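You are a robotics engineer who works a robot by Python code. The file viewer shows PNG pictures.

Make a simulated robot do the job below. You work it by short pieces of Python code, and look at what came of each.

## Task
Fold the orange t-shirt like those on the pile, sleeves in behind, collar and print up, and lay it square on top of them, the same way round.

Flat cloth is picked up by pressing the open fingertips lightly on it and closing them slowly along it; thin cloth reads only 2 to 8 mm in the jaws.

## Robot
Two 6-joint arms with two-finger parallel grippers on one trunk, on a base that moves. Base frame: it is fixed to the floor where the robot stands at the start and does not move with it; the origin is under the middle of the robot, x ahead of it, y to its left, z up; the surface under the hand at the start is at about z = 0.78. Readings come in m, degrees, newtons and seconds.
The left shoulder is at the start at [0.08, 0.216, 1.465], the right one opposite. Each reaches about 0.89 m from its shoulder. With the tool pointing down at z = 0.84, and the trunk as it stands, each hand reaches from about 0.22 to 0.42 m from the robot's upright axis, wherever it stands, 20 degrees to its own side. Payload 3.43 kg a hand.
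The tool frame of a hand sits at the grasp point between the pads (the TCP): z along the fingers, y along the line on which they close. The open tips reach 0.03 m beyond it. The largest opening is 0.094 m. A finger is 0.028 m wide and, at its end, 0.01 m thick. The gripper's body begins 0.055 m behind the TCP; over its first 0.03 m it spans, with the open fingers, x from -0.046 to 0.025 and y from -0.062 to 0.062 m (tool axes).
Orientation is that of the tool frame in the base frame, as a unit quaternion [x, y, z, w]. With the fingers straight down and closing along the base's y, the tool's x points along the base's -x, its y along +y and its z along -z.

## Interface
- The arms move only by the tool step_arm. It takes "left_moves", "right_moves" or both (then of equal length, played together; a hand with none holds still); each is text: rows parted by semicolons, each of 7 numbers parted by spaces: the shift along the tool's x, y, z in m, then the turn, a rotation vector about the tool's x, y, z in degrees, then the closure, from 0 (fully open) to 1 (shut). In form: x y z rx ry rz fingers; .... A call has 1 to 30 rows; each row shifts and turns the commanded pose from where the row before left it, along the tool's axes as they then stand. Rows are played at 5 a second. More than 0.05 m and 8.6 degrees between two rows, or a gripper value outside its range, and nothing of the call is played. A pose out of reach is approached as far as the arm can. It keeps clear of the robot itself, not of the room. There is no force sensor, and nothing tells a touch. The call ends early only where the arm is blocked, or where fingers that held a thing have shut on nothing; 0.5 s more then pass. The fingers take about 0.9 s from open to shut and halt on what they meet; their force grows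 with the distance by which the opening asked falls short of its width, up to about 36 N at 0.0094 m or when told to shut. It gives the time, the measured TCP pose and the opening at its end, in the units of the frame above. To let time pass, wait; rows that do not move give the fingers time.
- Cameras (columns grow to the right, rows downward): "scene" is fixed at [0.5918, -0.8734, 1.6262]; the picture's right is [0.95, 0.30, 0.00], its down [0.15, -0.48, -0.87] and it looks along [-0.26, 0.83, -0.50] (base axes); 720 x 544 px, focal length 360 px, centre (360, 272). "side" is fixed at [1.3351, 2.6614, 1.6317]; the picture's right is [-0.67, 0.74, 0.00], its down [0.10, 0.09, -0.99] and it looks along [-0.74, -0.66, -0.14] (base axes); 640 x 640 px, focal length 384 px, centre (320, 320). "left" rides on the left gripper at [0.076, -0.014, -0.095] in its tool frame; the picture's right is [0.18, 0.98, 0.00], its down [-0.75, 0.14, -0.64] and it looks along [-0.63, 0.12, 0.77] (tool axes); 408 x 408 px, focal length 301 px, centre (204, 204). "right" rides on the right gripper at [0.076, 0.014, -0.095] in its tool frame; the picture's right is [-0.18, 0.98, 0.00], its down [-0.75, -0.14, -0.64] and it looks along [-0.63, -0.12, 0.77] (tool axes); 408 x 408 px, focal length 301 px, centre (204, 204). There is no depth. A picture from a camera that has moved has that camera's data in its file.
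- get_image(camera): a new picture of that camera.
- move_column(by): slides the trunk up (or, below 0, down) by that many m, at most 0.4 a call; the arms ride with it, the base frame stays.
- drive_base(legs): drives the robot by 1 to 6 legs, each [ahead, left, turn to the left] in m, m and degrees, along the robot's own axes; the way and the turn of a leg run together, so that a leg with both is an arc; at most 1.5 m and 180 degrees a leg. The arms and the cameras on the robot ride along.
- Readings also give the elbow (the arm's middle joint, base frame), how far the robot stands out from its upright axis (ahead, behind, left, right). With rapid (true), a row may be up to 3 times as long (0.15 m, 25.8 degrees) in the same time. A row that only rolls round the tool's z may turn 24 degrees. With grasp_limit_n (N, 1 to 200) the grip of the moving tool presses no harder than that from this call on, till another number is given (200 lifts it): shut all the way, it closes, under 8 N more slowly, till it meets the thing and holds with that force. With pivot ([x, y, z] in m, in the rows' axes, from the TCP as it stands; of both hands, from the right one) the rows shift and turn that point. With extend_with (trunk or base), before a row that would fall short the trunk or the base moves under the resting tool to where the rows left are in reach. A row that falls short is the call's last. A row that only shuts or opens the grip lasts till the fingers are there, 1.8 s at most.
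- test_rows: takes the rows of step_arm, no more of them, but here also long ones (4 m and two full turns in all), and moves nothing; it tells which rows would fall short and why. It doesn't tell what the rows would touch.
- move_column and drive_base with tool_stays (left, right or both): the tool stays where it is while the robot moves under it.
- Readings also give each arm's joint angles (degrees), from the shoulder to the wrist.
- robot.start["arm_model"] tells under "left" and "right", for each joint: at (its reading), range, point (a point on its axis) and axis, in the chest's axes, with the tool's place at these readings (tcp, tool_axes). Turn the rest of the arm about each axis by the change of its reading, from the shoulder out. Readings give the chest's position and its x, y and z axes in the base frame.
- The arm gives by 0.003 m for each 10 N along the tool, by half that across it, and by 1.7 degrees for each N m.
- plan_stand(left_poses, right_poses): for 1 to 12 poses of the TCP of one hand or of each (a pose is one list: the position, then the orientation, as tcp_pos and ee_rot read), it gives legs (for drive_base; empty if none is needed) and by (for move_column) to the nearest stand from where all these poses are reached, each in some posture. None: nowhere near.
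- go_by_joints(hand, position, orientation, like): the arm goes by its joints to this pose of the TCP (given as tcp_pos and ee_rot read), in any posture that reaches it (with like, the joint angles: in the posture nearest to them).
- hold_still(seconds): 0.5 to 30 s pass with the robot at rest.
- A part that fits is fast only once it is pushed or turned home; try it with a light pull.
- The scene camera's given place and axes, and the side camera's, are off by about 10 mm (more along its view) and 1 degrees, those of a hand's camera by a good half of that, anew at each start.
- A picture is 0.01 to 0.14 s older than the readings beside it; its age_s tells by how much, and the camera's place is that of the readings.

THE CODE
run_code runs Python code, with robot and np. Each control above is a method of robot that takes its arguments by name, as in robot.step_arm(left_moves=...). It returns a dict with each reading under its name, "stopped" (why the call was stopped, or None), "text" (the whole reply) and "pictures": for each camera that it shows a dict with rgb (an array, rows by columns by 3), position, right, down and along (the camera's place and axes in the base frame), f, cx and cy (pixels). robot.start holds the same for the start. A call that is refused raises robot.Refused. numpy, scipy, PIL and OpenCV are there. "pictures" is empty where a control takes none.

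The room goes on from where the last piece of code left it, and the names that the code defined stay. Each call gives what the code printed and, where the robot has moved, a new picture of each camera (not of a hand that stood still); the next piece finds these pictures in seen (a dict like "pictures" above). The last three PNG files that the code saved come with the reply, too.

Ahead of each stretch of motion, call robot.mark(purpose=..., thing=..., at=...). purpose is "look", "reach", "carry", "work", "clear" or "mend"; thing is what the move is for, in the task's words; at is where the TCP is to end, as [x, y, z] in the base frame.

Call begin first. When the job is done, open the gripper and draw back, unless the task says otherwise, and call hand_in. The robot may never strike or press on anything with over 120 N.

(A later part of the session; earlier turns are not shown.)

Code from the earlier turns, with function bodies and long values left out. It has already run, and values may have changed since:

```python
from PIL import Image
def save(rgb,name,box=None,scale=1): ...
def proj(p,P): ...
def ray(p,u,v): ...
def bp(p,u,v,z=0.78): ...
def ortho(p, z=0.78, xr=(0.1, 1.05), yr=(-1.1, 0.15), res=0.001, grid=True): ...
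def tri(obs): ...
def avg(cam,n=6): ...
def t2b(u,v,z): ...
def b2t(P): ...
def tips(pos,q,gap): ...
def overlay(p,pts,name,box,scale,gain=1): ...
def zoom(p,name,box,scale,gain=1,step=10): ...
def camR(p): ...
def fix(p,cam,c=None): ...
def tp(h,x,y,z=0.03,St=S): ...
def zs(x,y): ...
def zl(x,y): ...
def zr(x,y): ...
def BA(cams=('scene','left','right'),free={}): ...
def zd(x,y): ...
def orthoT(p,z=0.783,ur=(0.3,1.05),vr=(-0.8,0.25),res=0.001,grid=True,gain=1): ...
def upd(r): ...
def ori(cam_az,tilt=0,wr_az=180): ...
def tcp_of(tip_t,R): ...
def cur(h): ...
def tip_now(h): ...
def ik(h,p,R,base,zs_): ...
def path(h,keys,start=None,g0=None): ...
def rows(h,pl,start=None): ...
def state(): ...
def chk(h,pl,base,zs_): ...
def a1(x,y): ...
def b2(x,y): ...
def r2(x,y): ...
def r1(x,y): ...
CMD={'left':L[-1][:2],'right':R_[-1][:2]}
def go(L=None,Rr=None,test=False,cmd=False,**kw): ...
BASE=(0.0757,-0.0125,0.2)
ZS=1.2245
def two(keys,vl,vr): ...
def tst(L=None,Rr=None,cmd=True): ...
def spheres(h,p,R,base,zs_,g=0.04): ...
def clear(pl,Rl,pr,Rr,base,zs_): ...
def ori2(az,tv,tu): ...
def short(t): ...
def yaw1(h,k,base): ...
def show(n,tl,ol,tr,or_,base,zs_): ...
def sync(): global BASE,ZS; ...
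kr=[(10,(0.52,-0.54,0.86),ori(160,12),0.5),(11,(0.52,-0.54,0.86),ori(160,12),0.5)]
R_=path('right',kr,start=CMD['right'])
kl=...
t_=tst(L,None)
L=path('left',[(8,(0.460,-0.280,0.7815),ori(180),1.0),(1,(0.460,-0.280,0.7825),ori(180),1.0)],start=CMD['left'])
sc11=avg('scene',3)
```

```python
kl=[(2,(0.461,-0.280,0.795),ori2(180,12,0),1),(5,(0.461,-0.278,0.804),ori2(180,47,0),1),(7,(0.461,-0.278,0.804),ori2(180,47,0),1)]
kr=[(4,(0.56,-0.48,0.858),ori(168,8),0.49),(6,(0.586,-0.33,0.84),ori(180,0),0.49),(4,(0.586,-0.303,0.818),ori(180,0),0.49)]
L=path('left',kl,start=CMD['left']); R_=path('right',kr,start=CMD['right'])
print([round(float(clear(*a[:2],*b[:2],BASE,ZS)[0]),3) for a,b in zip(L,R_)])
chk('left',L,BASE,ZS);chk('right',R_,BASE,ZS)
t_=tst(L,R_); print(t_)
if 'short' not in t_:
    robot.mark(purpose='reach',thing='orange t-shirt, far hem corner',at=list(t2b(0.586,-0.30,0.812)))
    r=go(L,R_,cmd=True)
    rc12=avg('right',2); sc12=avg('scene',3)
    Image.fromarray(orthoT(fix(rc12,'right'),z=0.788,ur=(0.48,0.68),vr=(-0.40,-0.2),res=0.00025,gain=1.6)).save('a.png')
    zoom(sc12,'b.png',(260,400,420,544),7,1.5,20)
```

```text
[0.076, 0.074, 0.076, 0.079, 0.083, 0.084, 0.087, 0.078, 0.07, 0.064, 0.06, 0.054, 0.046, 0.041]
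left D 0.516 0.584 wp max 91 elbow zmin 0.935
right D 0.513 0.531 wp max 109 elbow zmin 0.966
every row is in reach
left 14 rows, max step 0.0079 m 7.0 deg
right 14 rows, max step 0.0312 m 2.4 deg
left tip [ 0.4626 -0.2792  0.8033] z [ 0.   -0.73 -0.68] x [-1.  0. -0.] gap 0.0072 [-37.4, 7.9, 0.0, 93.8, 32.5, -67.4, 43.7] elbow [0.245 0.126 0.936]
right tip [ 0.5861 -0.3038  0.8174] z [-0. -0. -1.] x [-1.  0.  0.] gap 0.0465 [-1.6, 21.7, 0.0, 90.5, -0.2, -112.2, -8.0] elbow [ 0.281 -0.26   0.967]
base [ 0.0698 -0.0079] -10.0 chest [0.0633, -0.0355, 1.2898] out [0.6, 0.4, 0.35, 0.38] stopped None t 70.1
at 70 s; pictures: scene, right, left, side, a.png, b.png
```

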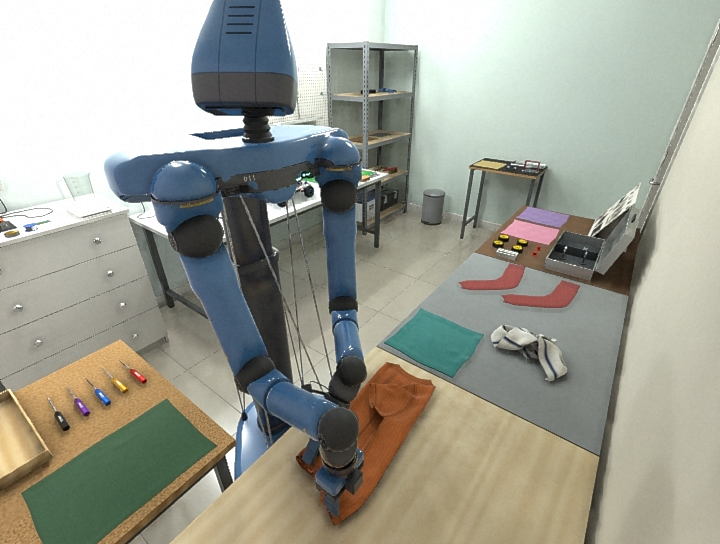

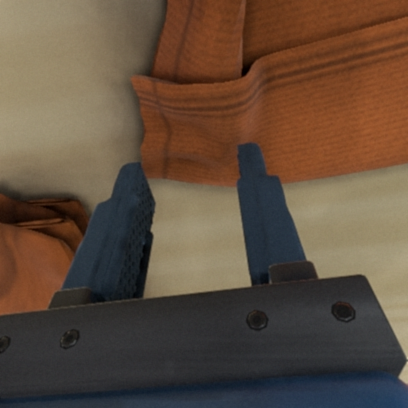

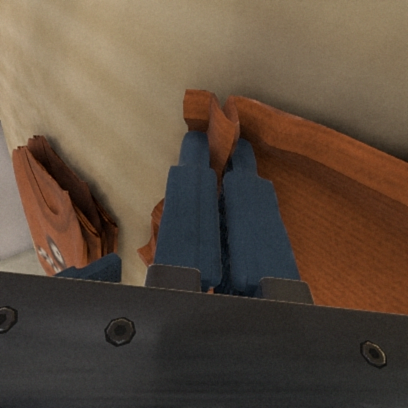

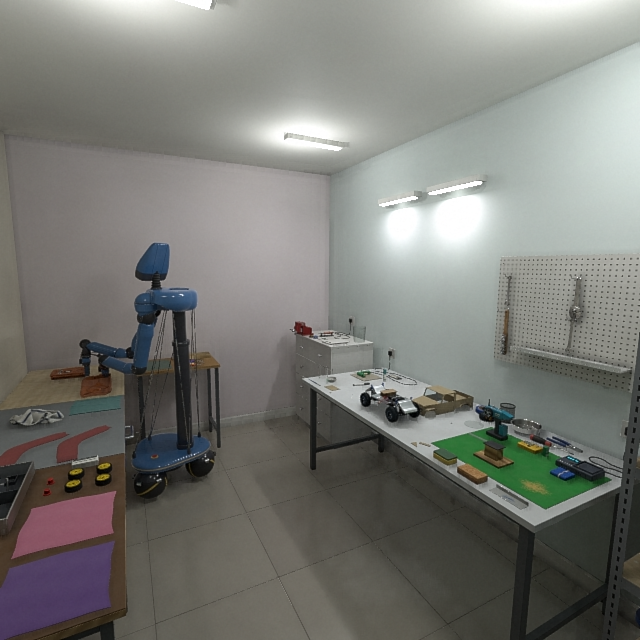

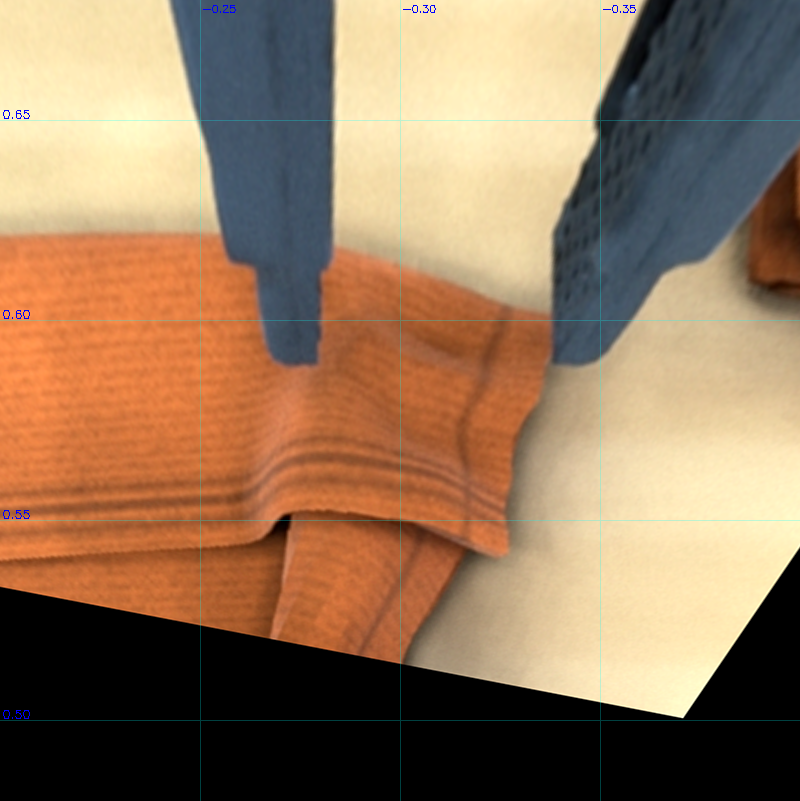

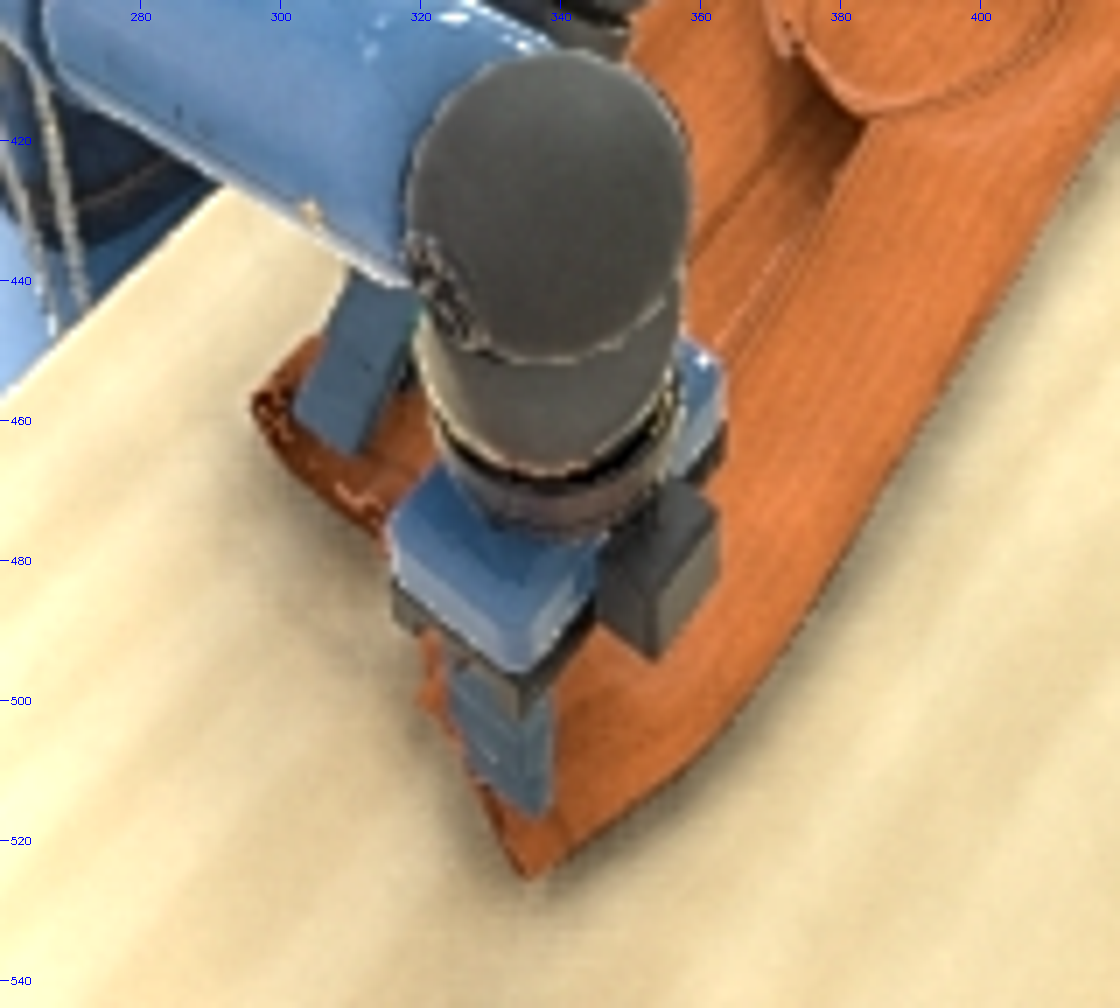

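```python
R_=path('right',[(3,(0.586,-0.297,0.793),ori(180),0.47),(3,(0.586,-0.297,0.7805),ori(180),0.47)],start=CMD['right'])
t_=tst(None,R_); print(t_)
robot.mark(purpose='reach',thing='orange t-shirt, far hem corner',at=list(R_[-1][0]))
r=go(None,R_,cmd=True)
rc13=avg('right',1); save(np.clip(rc13['rgb']*1.6,0,255),'a.png',(50,50,350,300),3)
```

```text
every row is in reach
right 6 rows, max step 0.0103 m 0.0 deg
left tip [ 0.4618 -0.2789  0.8038] z [ 0.   -0.73 -0.68] x [-1.  0. -0.] gap 0.0072 [-37.4, 7.9, 0.0, 93.8, 32.5, -67.4, 43.7] elbow [0.245 0.126 0.936]
right tip [ 0.586  -0.2975  0.7842] z [ 0.   -0.01 -1.  ] x [-1.  0. -0.] gap 0.0495 [-2.4, 20.5, 0.0, 86.2, -0.3, -106.6, -7.2] elbow [ 0.275 -0.257  0.964]
base [ 0.0698 -0.0079] -10.0 chest [0.0624, -0.0344, 1.29] out [0.6, 0.4, 0.35, 0.38] stopped None t 71.5
at 72 s; pictures: scene, right, side, a.png
```

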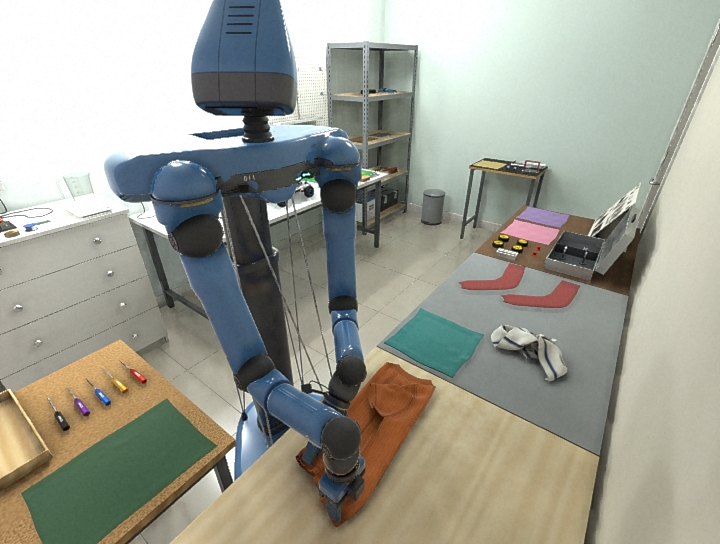

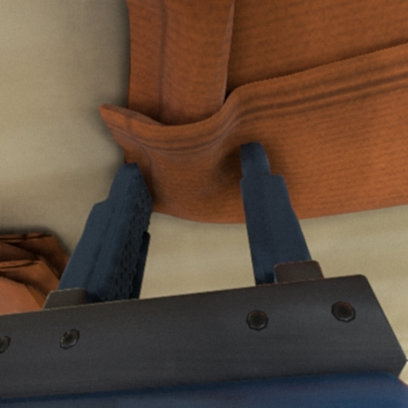

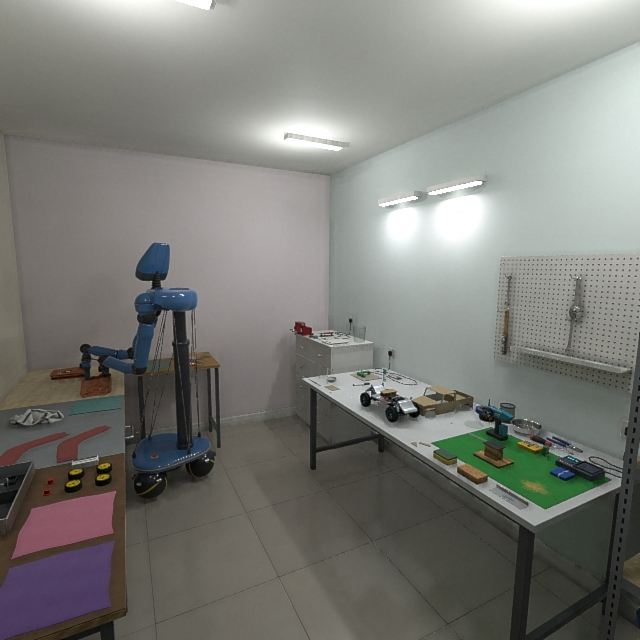

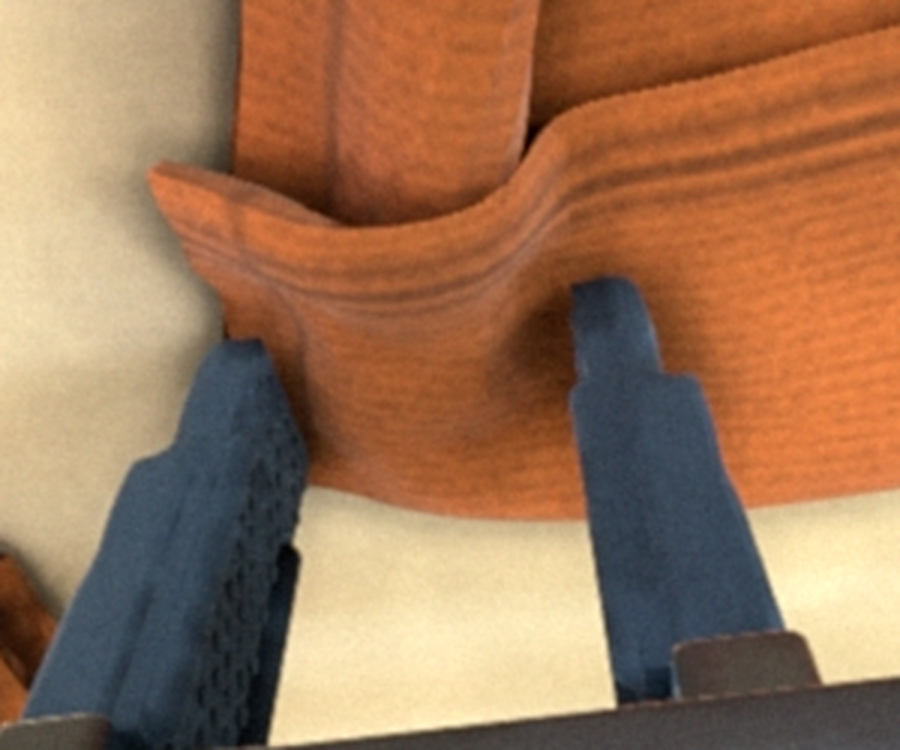

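```python
R_=path('right',[(8,(0.588,-0.278,0.7815),ori(180),1.0),(1,(0.588,-0.278,0.7825),ori(180),1.0)],start=CMD['right'])
robot.mark(purpose='reach',thing='orange t-shirt, far hem corner',at=list(R_[-1][0]))
r=go(None,R_,cmd=True)
sc14=avg('scene',3)
Image.fromarray(orthoT(fix(sc14,'scene'),z=0.783,ur=(0.35,0.80),vr=(-0.42,0.22),res=0.0005,gain=1.3)).save('a.png')
```

```text
right 9 rows, max step 0.0043 m 0.0 deg
left tip [ 0.4621 -0.2791  0.8036] z [ 0.   -0.73 -0.68] x [-1.  0. -0.] gap 0.0072 [-37.4, 7.9, 0.0, 93.8, 32.5, -67.4, 43.7] elbow [0.245 0.126 0.936]
right tip [ 0.5882 -0.2787  0.785 ] z [ 0. -0. -1.] x [-1. -0. -0.] gap 0.0075 [-4.6, 20.3, 0.0, 86.6, -0.1, -106.6, -5.2] elbow [ 0.274 -0.251  0.963]
base [ 0.0698 -0.0079] -10.0 chest [0.0626, -0.0348, 1.2898] out [0.6, 0.4, 0.35, 0.38] stopped None t 78.4
at 78 s; pictures: scene, right, side, a.png
```

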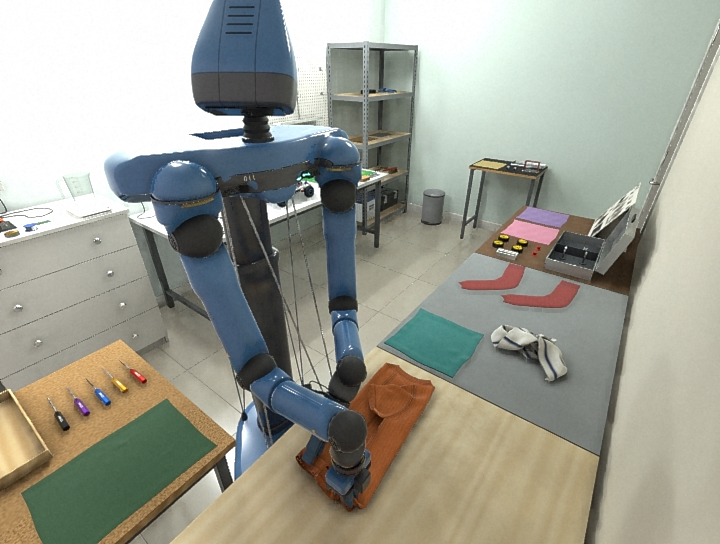

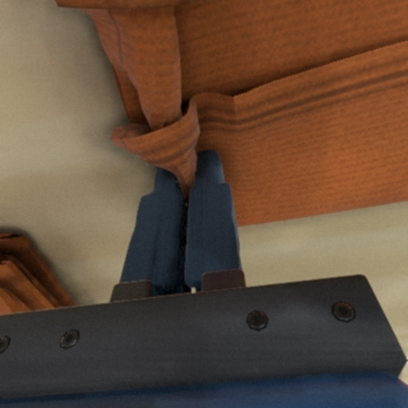

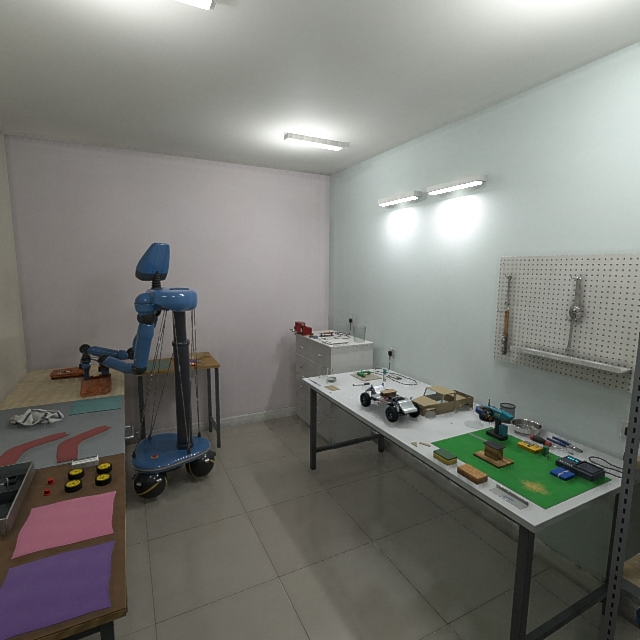

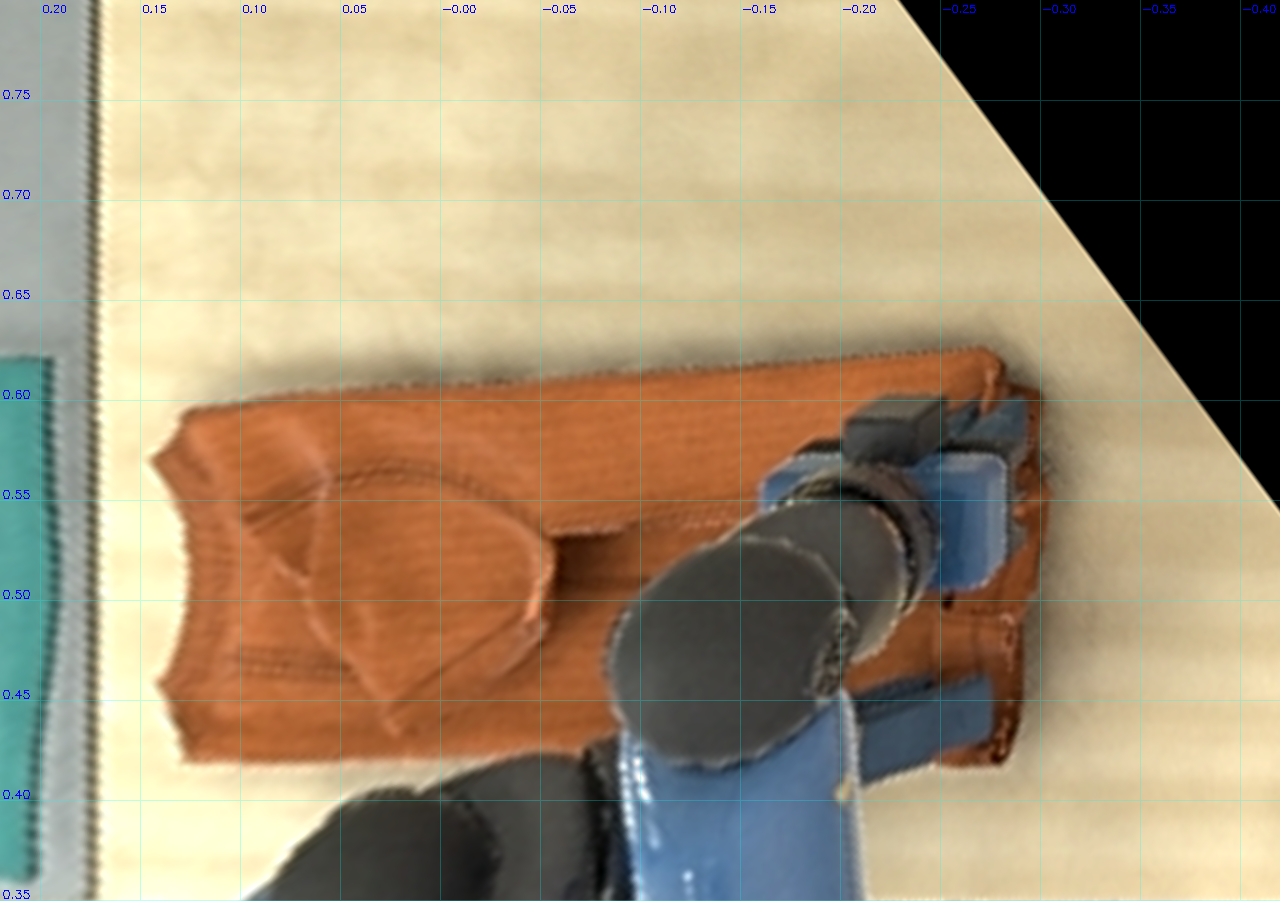

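```python
keys=[ # rows, v, z, left (u,tv,tu), right (u,tv,tu)
 (3,-0.266,0.822,(0.461,50,5),(0.589,0,3)),
 (4,-0.205,0.878,(0.458,54,22),(0.588,2,14)),
 (4,-0.11,0.905,(0.454,52,36),(0.585,5,18)),
 (4,-0.015,0.888,(0.451,42,36),(0.582,10,13)),
 (4,0.048,0.845,(0.448,28,29),(0.579,13,4)),
 (4,0.070,0.812,(0.447,18,24),(0.578,14,0))]
kl=[(n,(l[0],v,z+(0.008 if i==0 else 0)),ori2(180,l[1],l[2]),1) for i,(n,v,z,l,r_) in enumerate(keys)]
kr=[(n,(r_[0],v,z),ori2(180,r_[1],r_[2]),1) for n,v,z,l,r_ in keys]
L=path('left',kl,start=CMD['left']); R_=path('right',kr,start=CMD['right'])
print([round(float(clear(*a[:2],*b[:2],BASE,ZS)[0]),3) for a,b in zip(L,R_)])
chk('left',L,BASE,ZS);chk('right',R_,BASE,ZS)
t_=tst(L,R_); print(t_)
if 'short' not in t_:
    robot.mark(purpose='work',thing='orange t-shirt, hem up to the collar',at=list(R_[-1][0]))
    r=go(L,R_,cmd=True)
    sc15=avg('scene',3)
    Image.fromarray(orthoT(fix(sc15,'scene'),z=0.79,ur=(0.35,0.70),vr=(-0.22,0.22),res=0.0004,gain=1.3)).save('a.png')
    zoom(sc15,'b.png',(310,330,470,480),7,1.5,20)
```

```text
[0.014, 0.016, 0.019, 0.018, 0.018, 0.018, 0.017, 0.018, 0.019, 0.02, 0.021, 0.021, 0.019, 0.017, 0.017, 0.017, 0.018, 0.019, 0.022, 0.022, 0.023, 0.024, 0.026]
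left D 0.295 0.508 wp max 74 elbow zmin 0.926
right D 0.449 0.638 wp max 108 elbow zmin 0.952
every row is in reach
left 23 rows, max step 0.0258 m 3.2 deg
right 23 rows, max step 0.0265 m 2.8 deg
left tip [0.4476 0.0689 0.8121] z [ 0.39 -0.29 -0.88] x [-0.92 -0.06 -0.39] gap 0.0069 [-7.6, -27.6, 0.0, 136.2, 9.2, -81.3, 18.1] elbow [0.057 0.228 0.952]
right tip [0.5771 0.0694 0.812 ] z [ 0.01 -0.24 -0.97] x [-1.   -0.   -0.01] gap 0.0072 [-47.7, 41.3, 0.0, 55.0, -11.4, -104.5, 36.0] elbow [ 0.324 -0.072  1.042]
base [ 0.0698 -0.0079] -10.0 chest [0.0631, -0.0352, 1.2898] out [0.53, 0.4, 0.35, 0.38] stopped None t 83.7
at 84 s; pictures: scene, right, left, side, a.png, b.png
```

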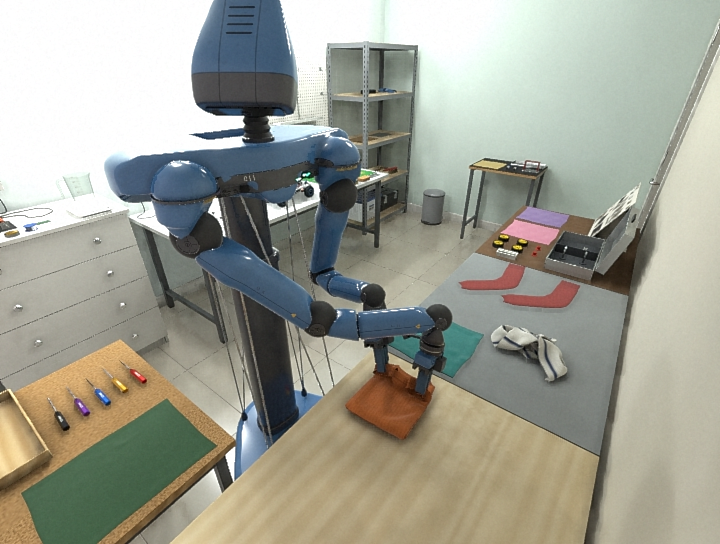

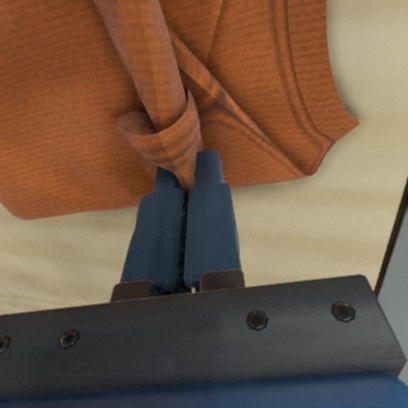

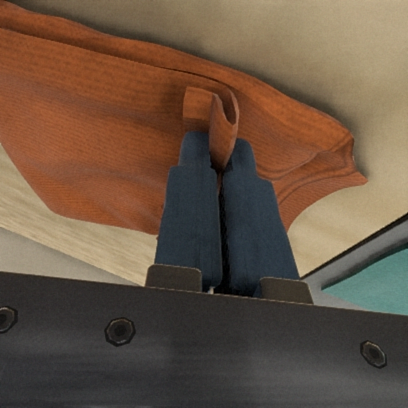

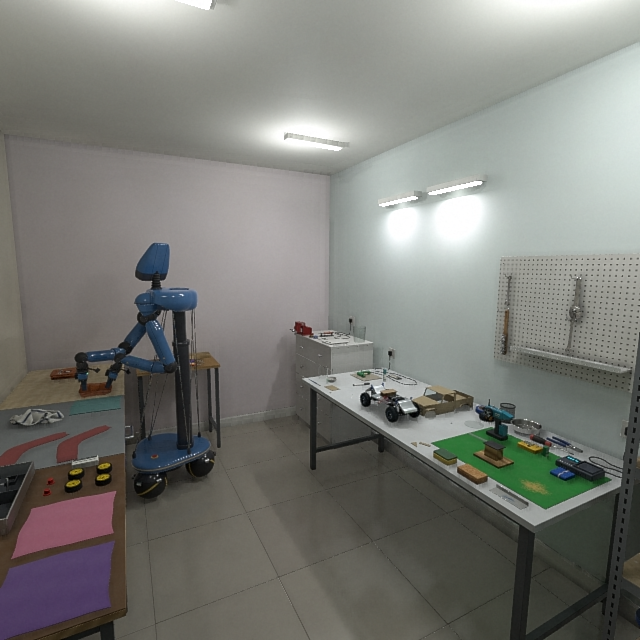

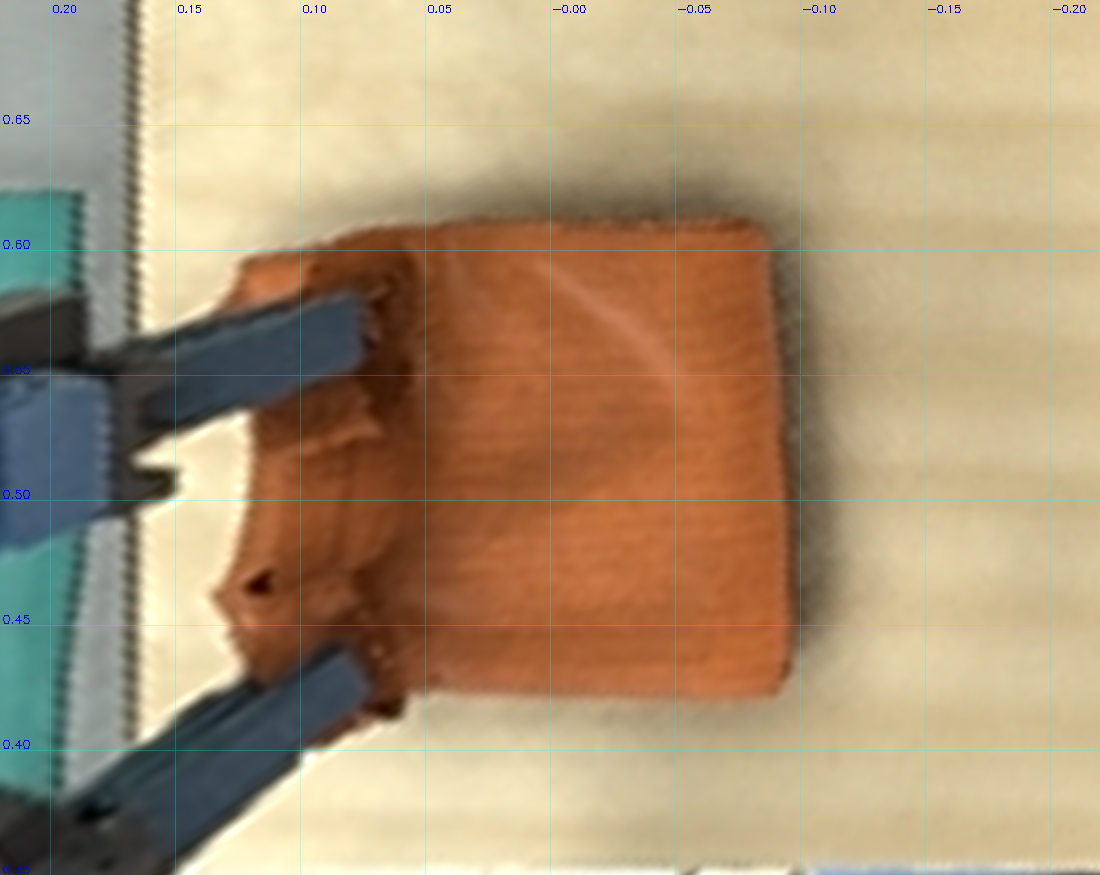

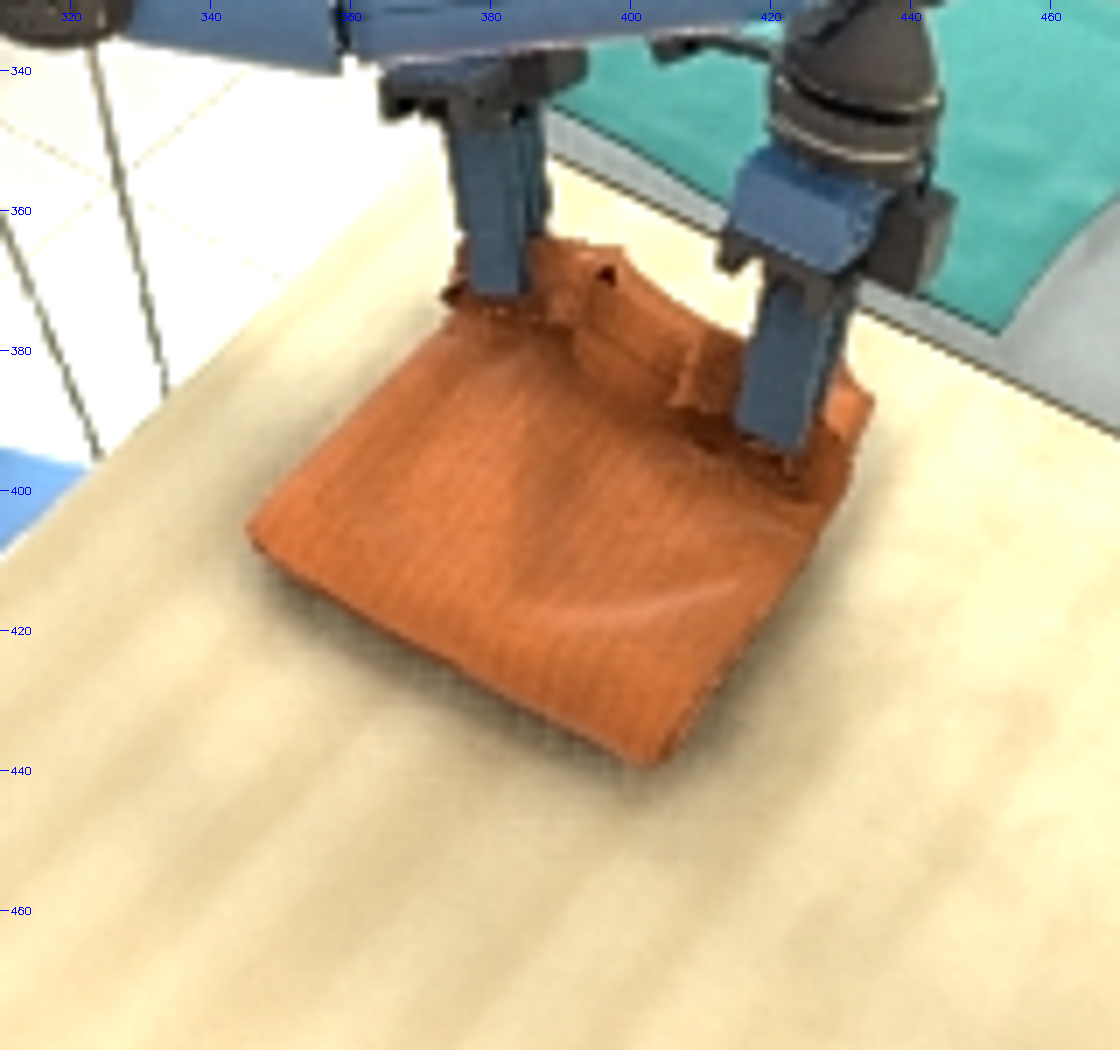

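```python
lc15=avg('left',3); rc15=avg('right',3); sd15=avg('side',3)
s15=fix(sc15,'scene'); l15=fix(lc15,'left'); r15=fix(rc15,'right')
zoom(lc15,'a.png',(0,0,408,260),3.3,1.9,20)
zoom(rc15,'b.png',(0,0,408,260),3.3,1.7,20)
Image.fromarray(orthoT(r15,z=0.79,ur=(0.5,0.68),vr=(-0.15,0.2),res=0.0003,gain=1.6)).save('c.png')
print('collar far',b2t(bp(r15,359,123,0.782)),'corner',b2t(bp(r15,313,176,0.784)),'collar near',b2t(bp(l15,367,181,0.782)),b2t(bp(l15,354,139,0.785)))
X,e=tri([(s15,403.5,439.5),(r15,20,218)]); print('far fold corner',b2t(X),e)
```

```text
collar far [0.5684 0.1473 0.782 ] corner [0.598  0.1276 0.784 ] collar near [0.457  0.1432 0.782 ] [0.432  0.1224 0.785 ]
far fold corner [ 0.6176 -0.0882  0.8012] [array([1.9, 0.1]), array([-5.3, -4.2])]
at 84 s; pictures: a.png, b.png, c.png
```

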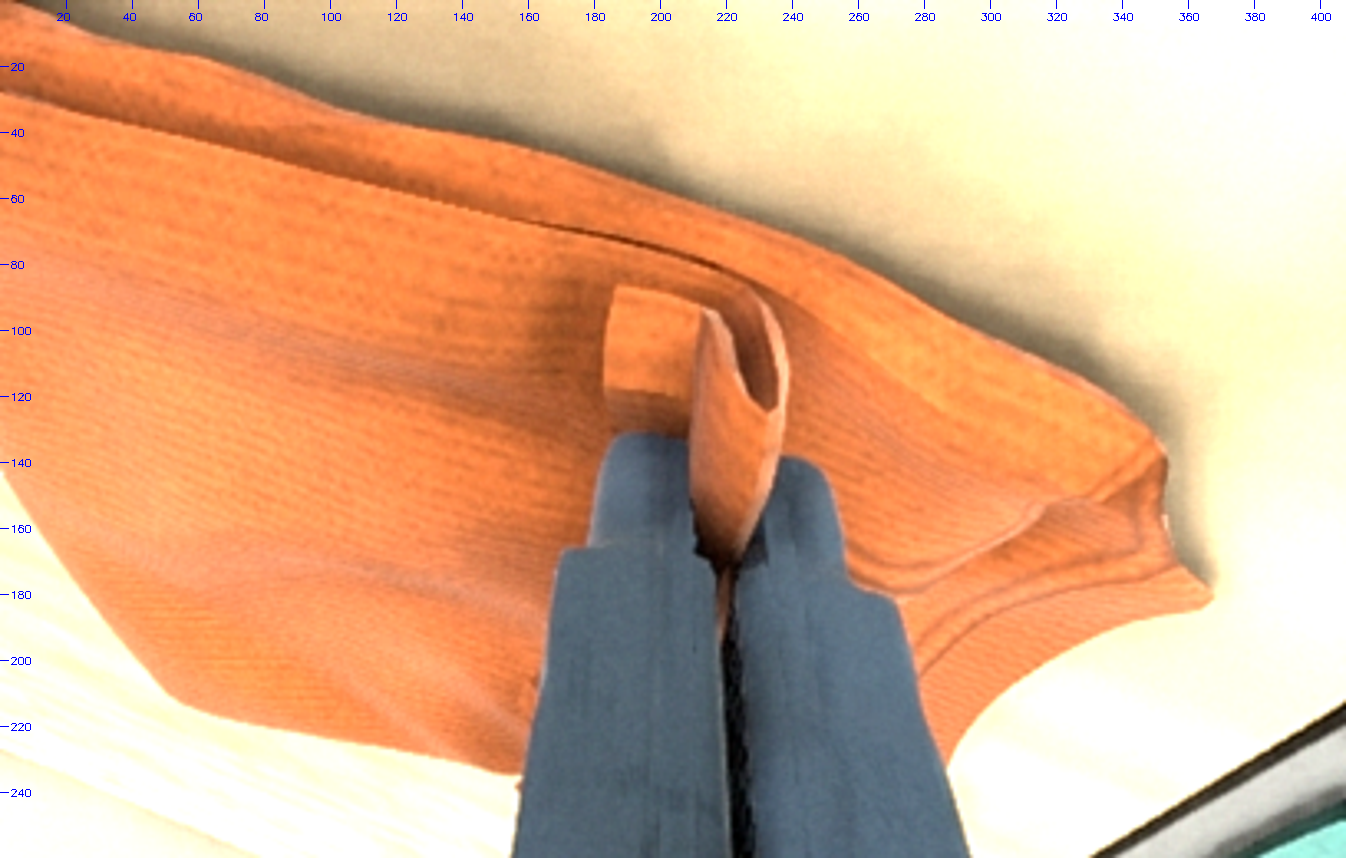

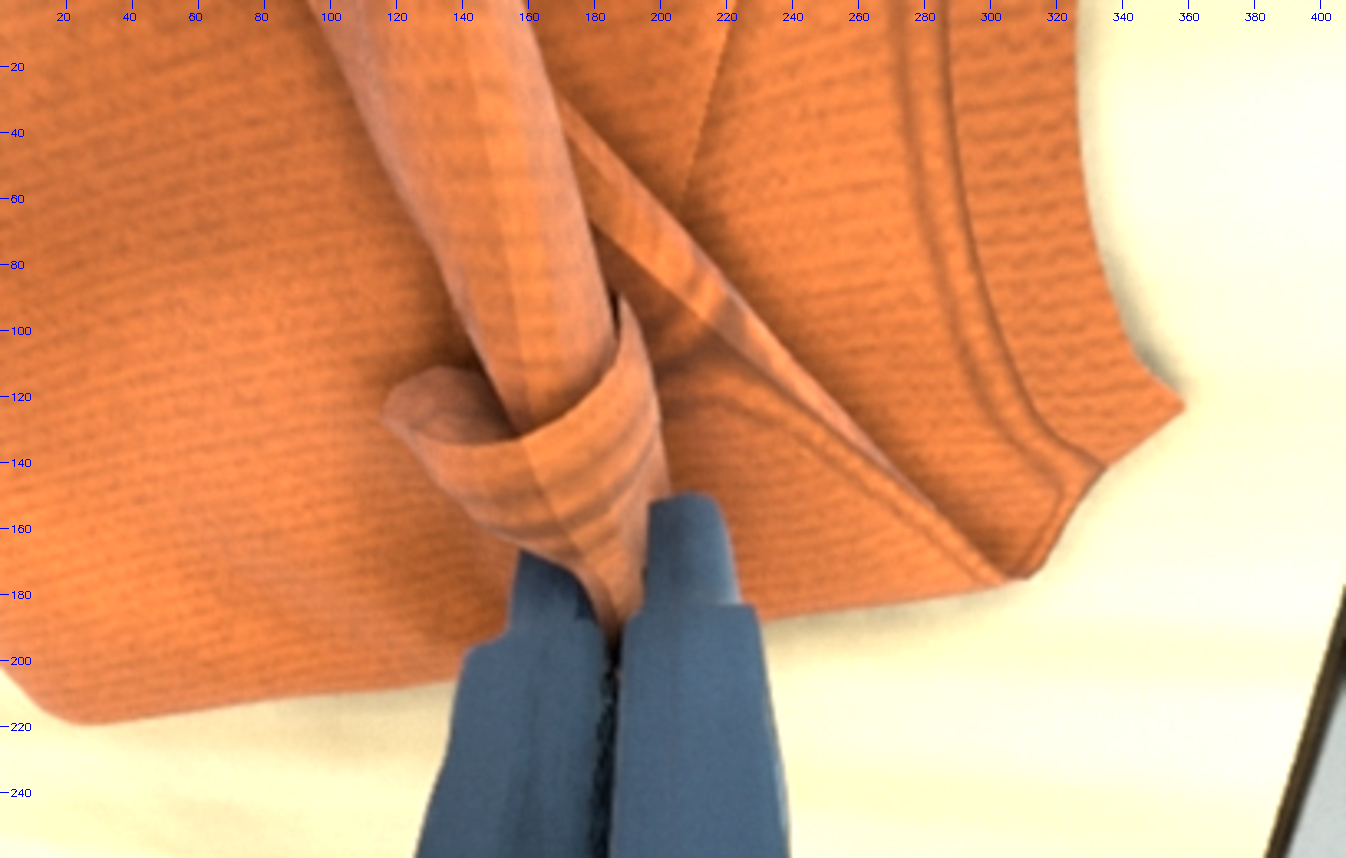

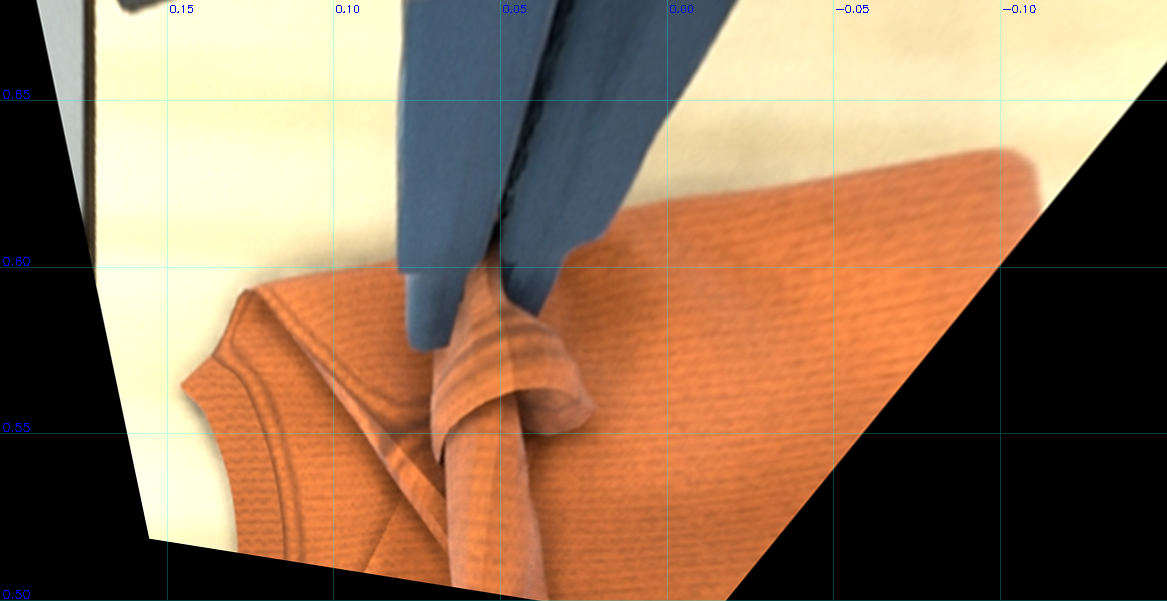

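```python
g=0.38
kl=[(1,(0.447,0.070,0.815),ori2(180,17,24),0.62),(3,(0.447,0.074,0.810),ori2(180,4,22),g),(2,(0.447,0.080,0.8055),ori2(180,0,22),g),(9,(0.447,0.165,0.8035),ori2(180,0,22),g),(3,(0.447,0.165,0.828),ori2(180,0,22),g)]
kr=[(1,(0.578,0.070,0.815),ori2(180,13,0),0.62),(3,(0.578,0.074,0.810),ori2(180,3,0),g),(2,(0.578,0.080,0.805),ori2(180,0,0),g),(9,(0.578,0.165,0.803),ori2(180,0,0),g),(3,(0.578,0.165,0.828),ori2(180,0,0),g)]
L=path('left',kl,start=CMD['left']); R_=path('right',kr,start=CMD['right'])
print([round(float(clear(*a[:2],*b[:2],BASE,ZS)[0]),3) for a,b in zip(L,R_)])
chk('left',L,BASE,ZS);chk('right',R_,BASE,ZS)
t_=tst(L,R_); print(t_)
if 'short' not in t_:
    robot.mark(purpose='work',thing='orange t-shirt, hem edge',at=list(R_[-4][0]))
    r=go(L,R_,cmd=True)
    sc16=avg('scene',3)
    Image.fromarray(orthoT(fix(sc16,'scene'),z=0.795,ur=(0.35,0.70),vr=(-0.22,0.22),res=0.0004,gain=1.3)).save('a.png')
    zoom(sc16,'b.png',(310,330,470,480),7,1.5,20)
```

```text
[0.026, 0.026, 0.025, 0.025, 0.025, 0.025, 0.025, 0.025, 0.025, 0.025, 0.025, 0.025, 0.025, 0.025, 0.025, 0.025, 0.025, 0.025]
left D 0.297 0.333 wp max 86 elbow zmin 0.942
right D 0.613 0.662 wp max 99 elbow zmin 1.016
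every row is in reach
left 18 rows, max step 0.0131 m 4.1 deg
right 18 rows, max step 0.0131 m 3.3 deg
left tip [0.4479 0.1638 0.8279] z [ 0.37 -0.   -0.93] x [-0.93 -0.   -0.37] gap 0.0585 [1.5, -26.7, 0.0, 140.9, -3.0, -92.4, 7.4] elbow [0.058 0.207 0.95 ]
right tip [0.5774 0.1643 0.8265] z [ 0.  0. -1.] x [-1.  0.  0.] gap 0.0582 [-50.5, 47.6, 0.0, 47.0, 0.0, -94.6, 40.9] elbow [ 0.335 -0.045  1.073]
base [ 0.0698 -0.0079] -10.0 chest [0.0633, -0.0352, 1.2898] out [0.52, 0.4, 0.35, 0.38] stopped None t 87.9
at 88 s; pictures: scene, right, left, side, a.png, b.png
```

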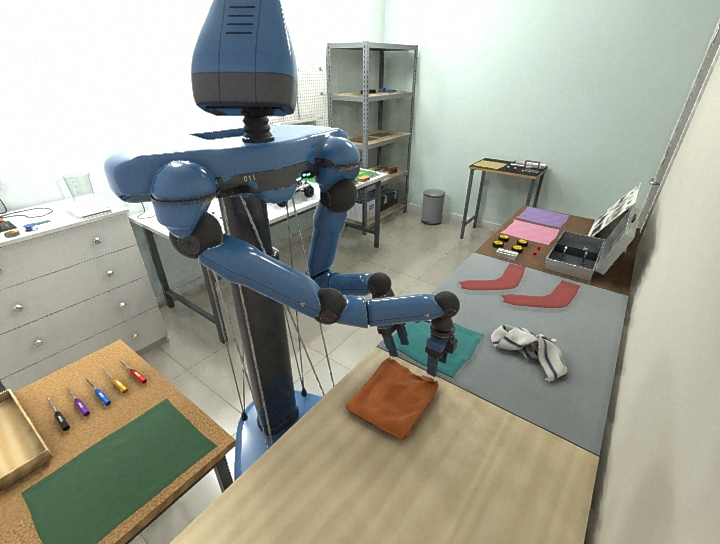

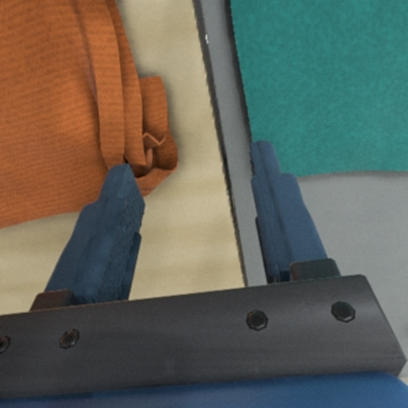

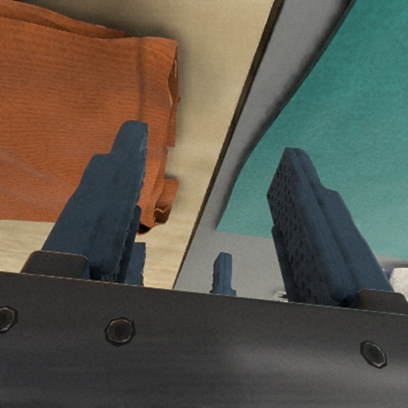

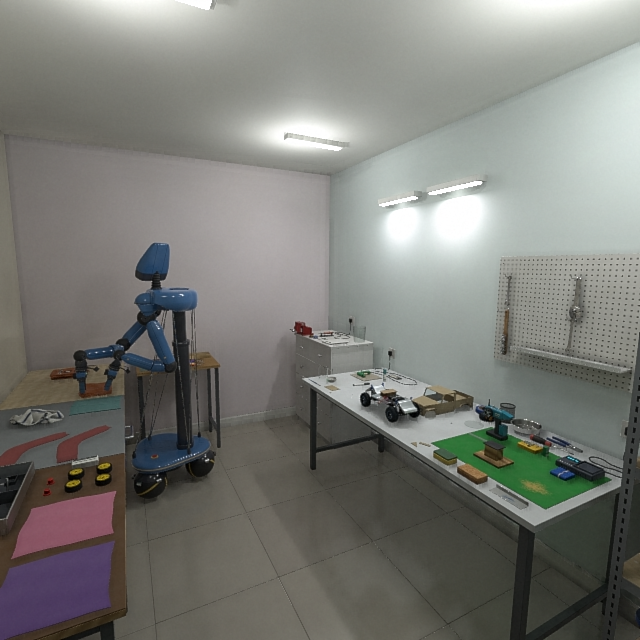

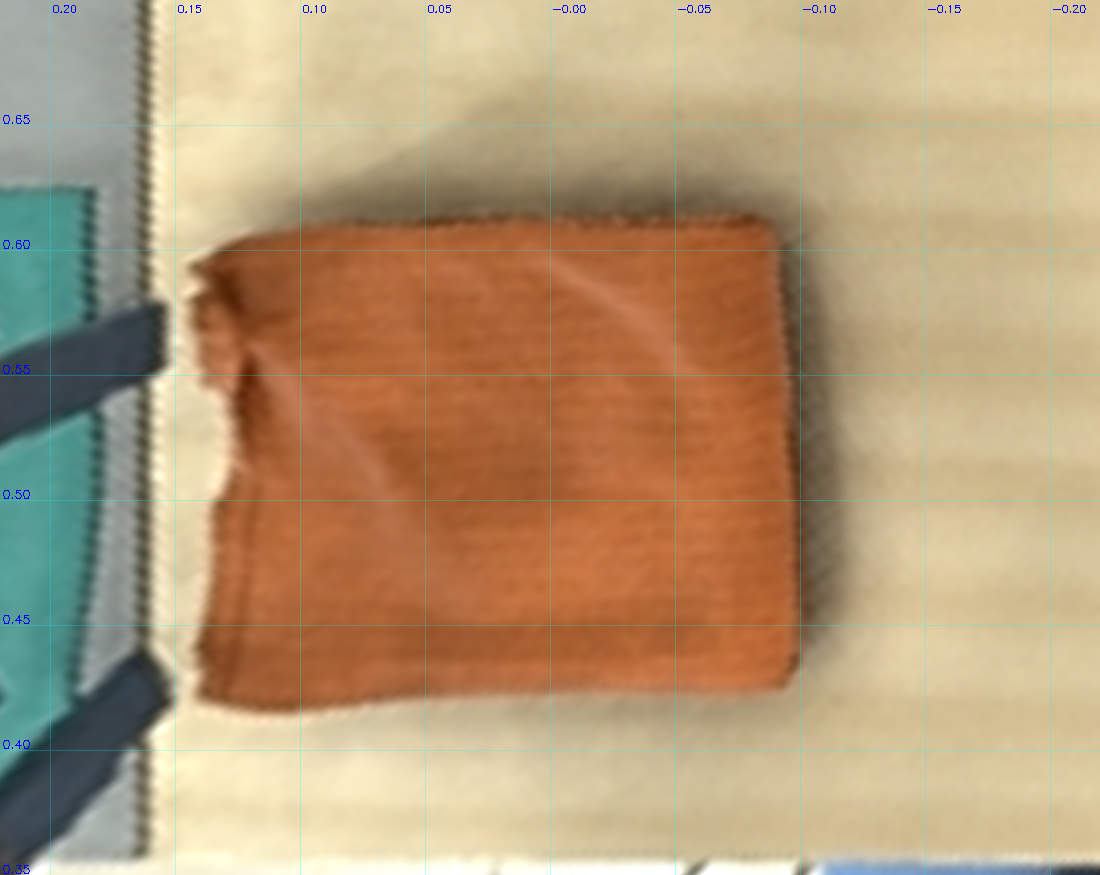

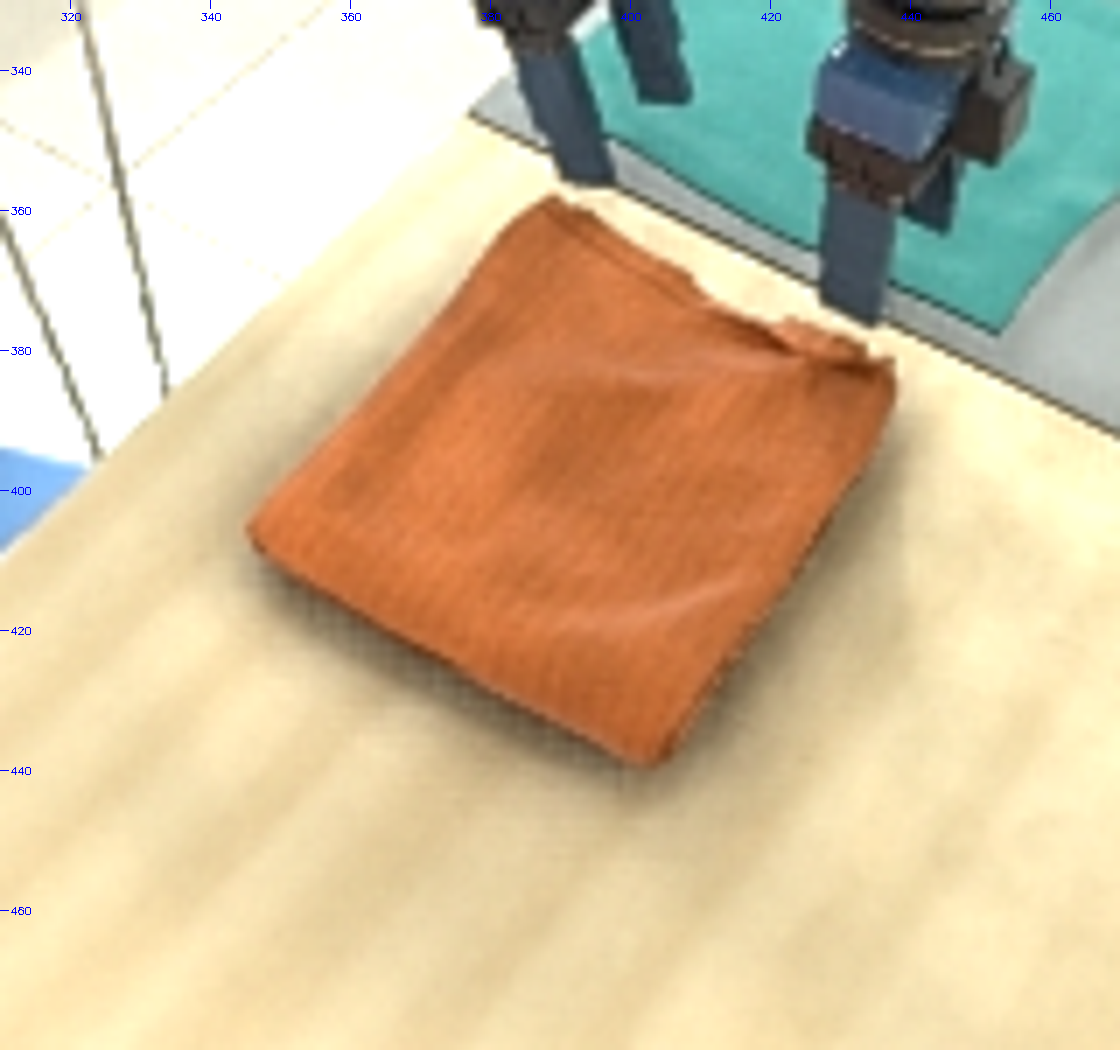

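```python
lc16=avg('left',3); rc16=avg('right',3); sd16=avg('side',4)
s16=fix(sc16,'scene'); l16=fix(lc16,'left'); r16=fix(rc16,'right')
zoom(lc16,'a.png',(40,0,240,260),4.5,1.7,20)
zoom(rc16,'b.png',(20,0,220,240),5,1.6,20)
zoom(sd16,'c.png',(60,360,130,405),16,2.2,10)
```

```text
at 88 s; pictures: a.png, b.png, c.png
```

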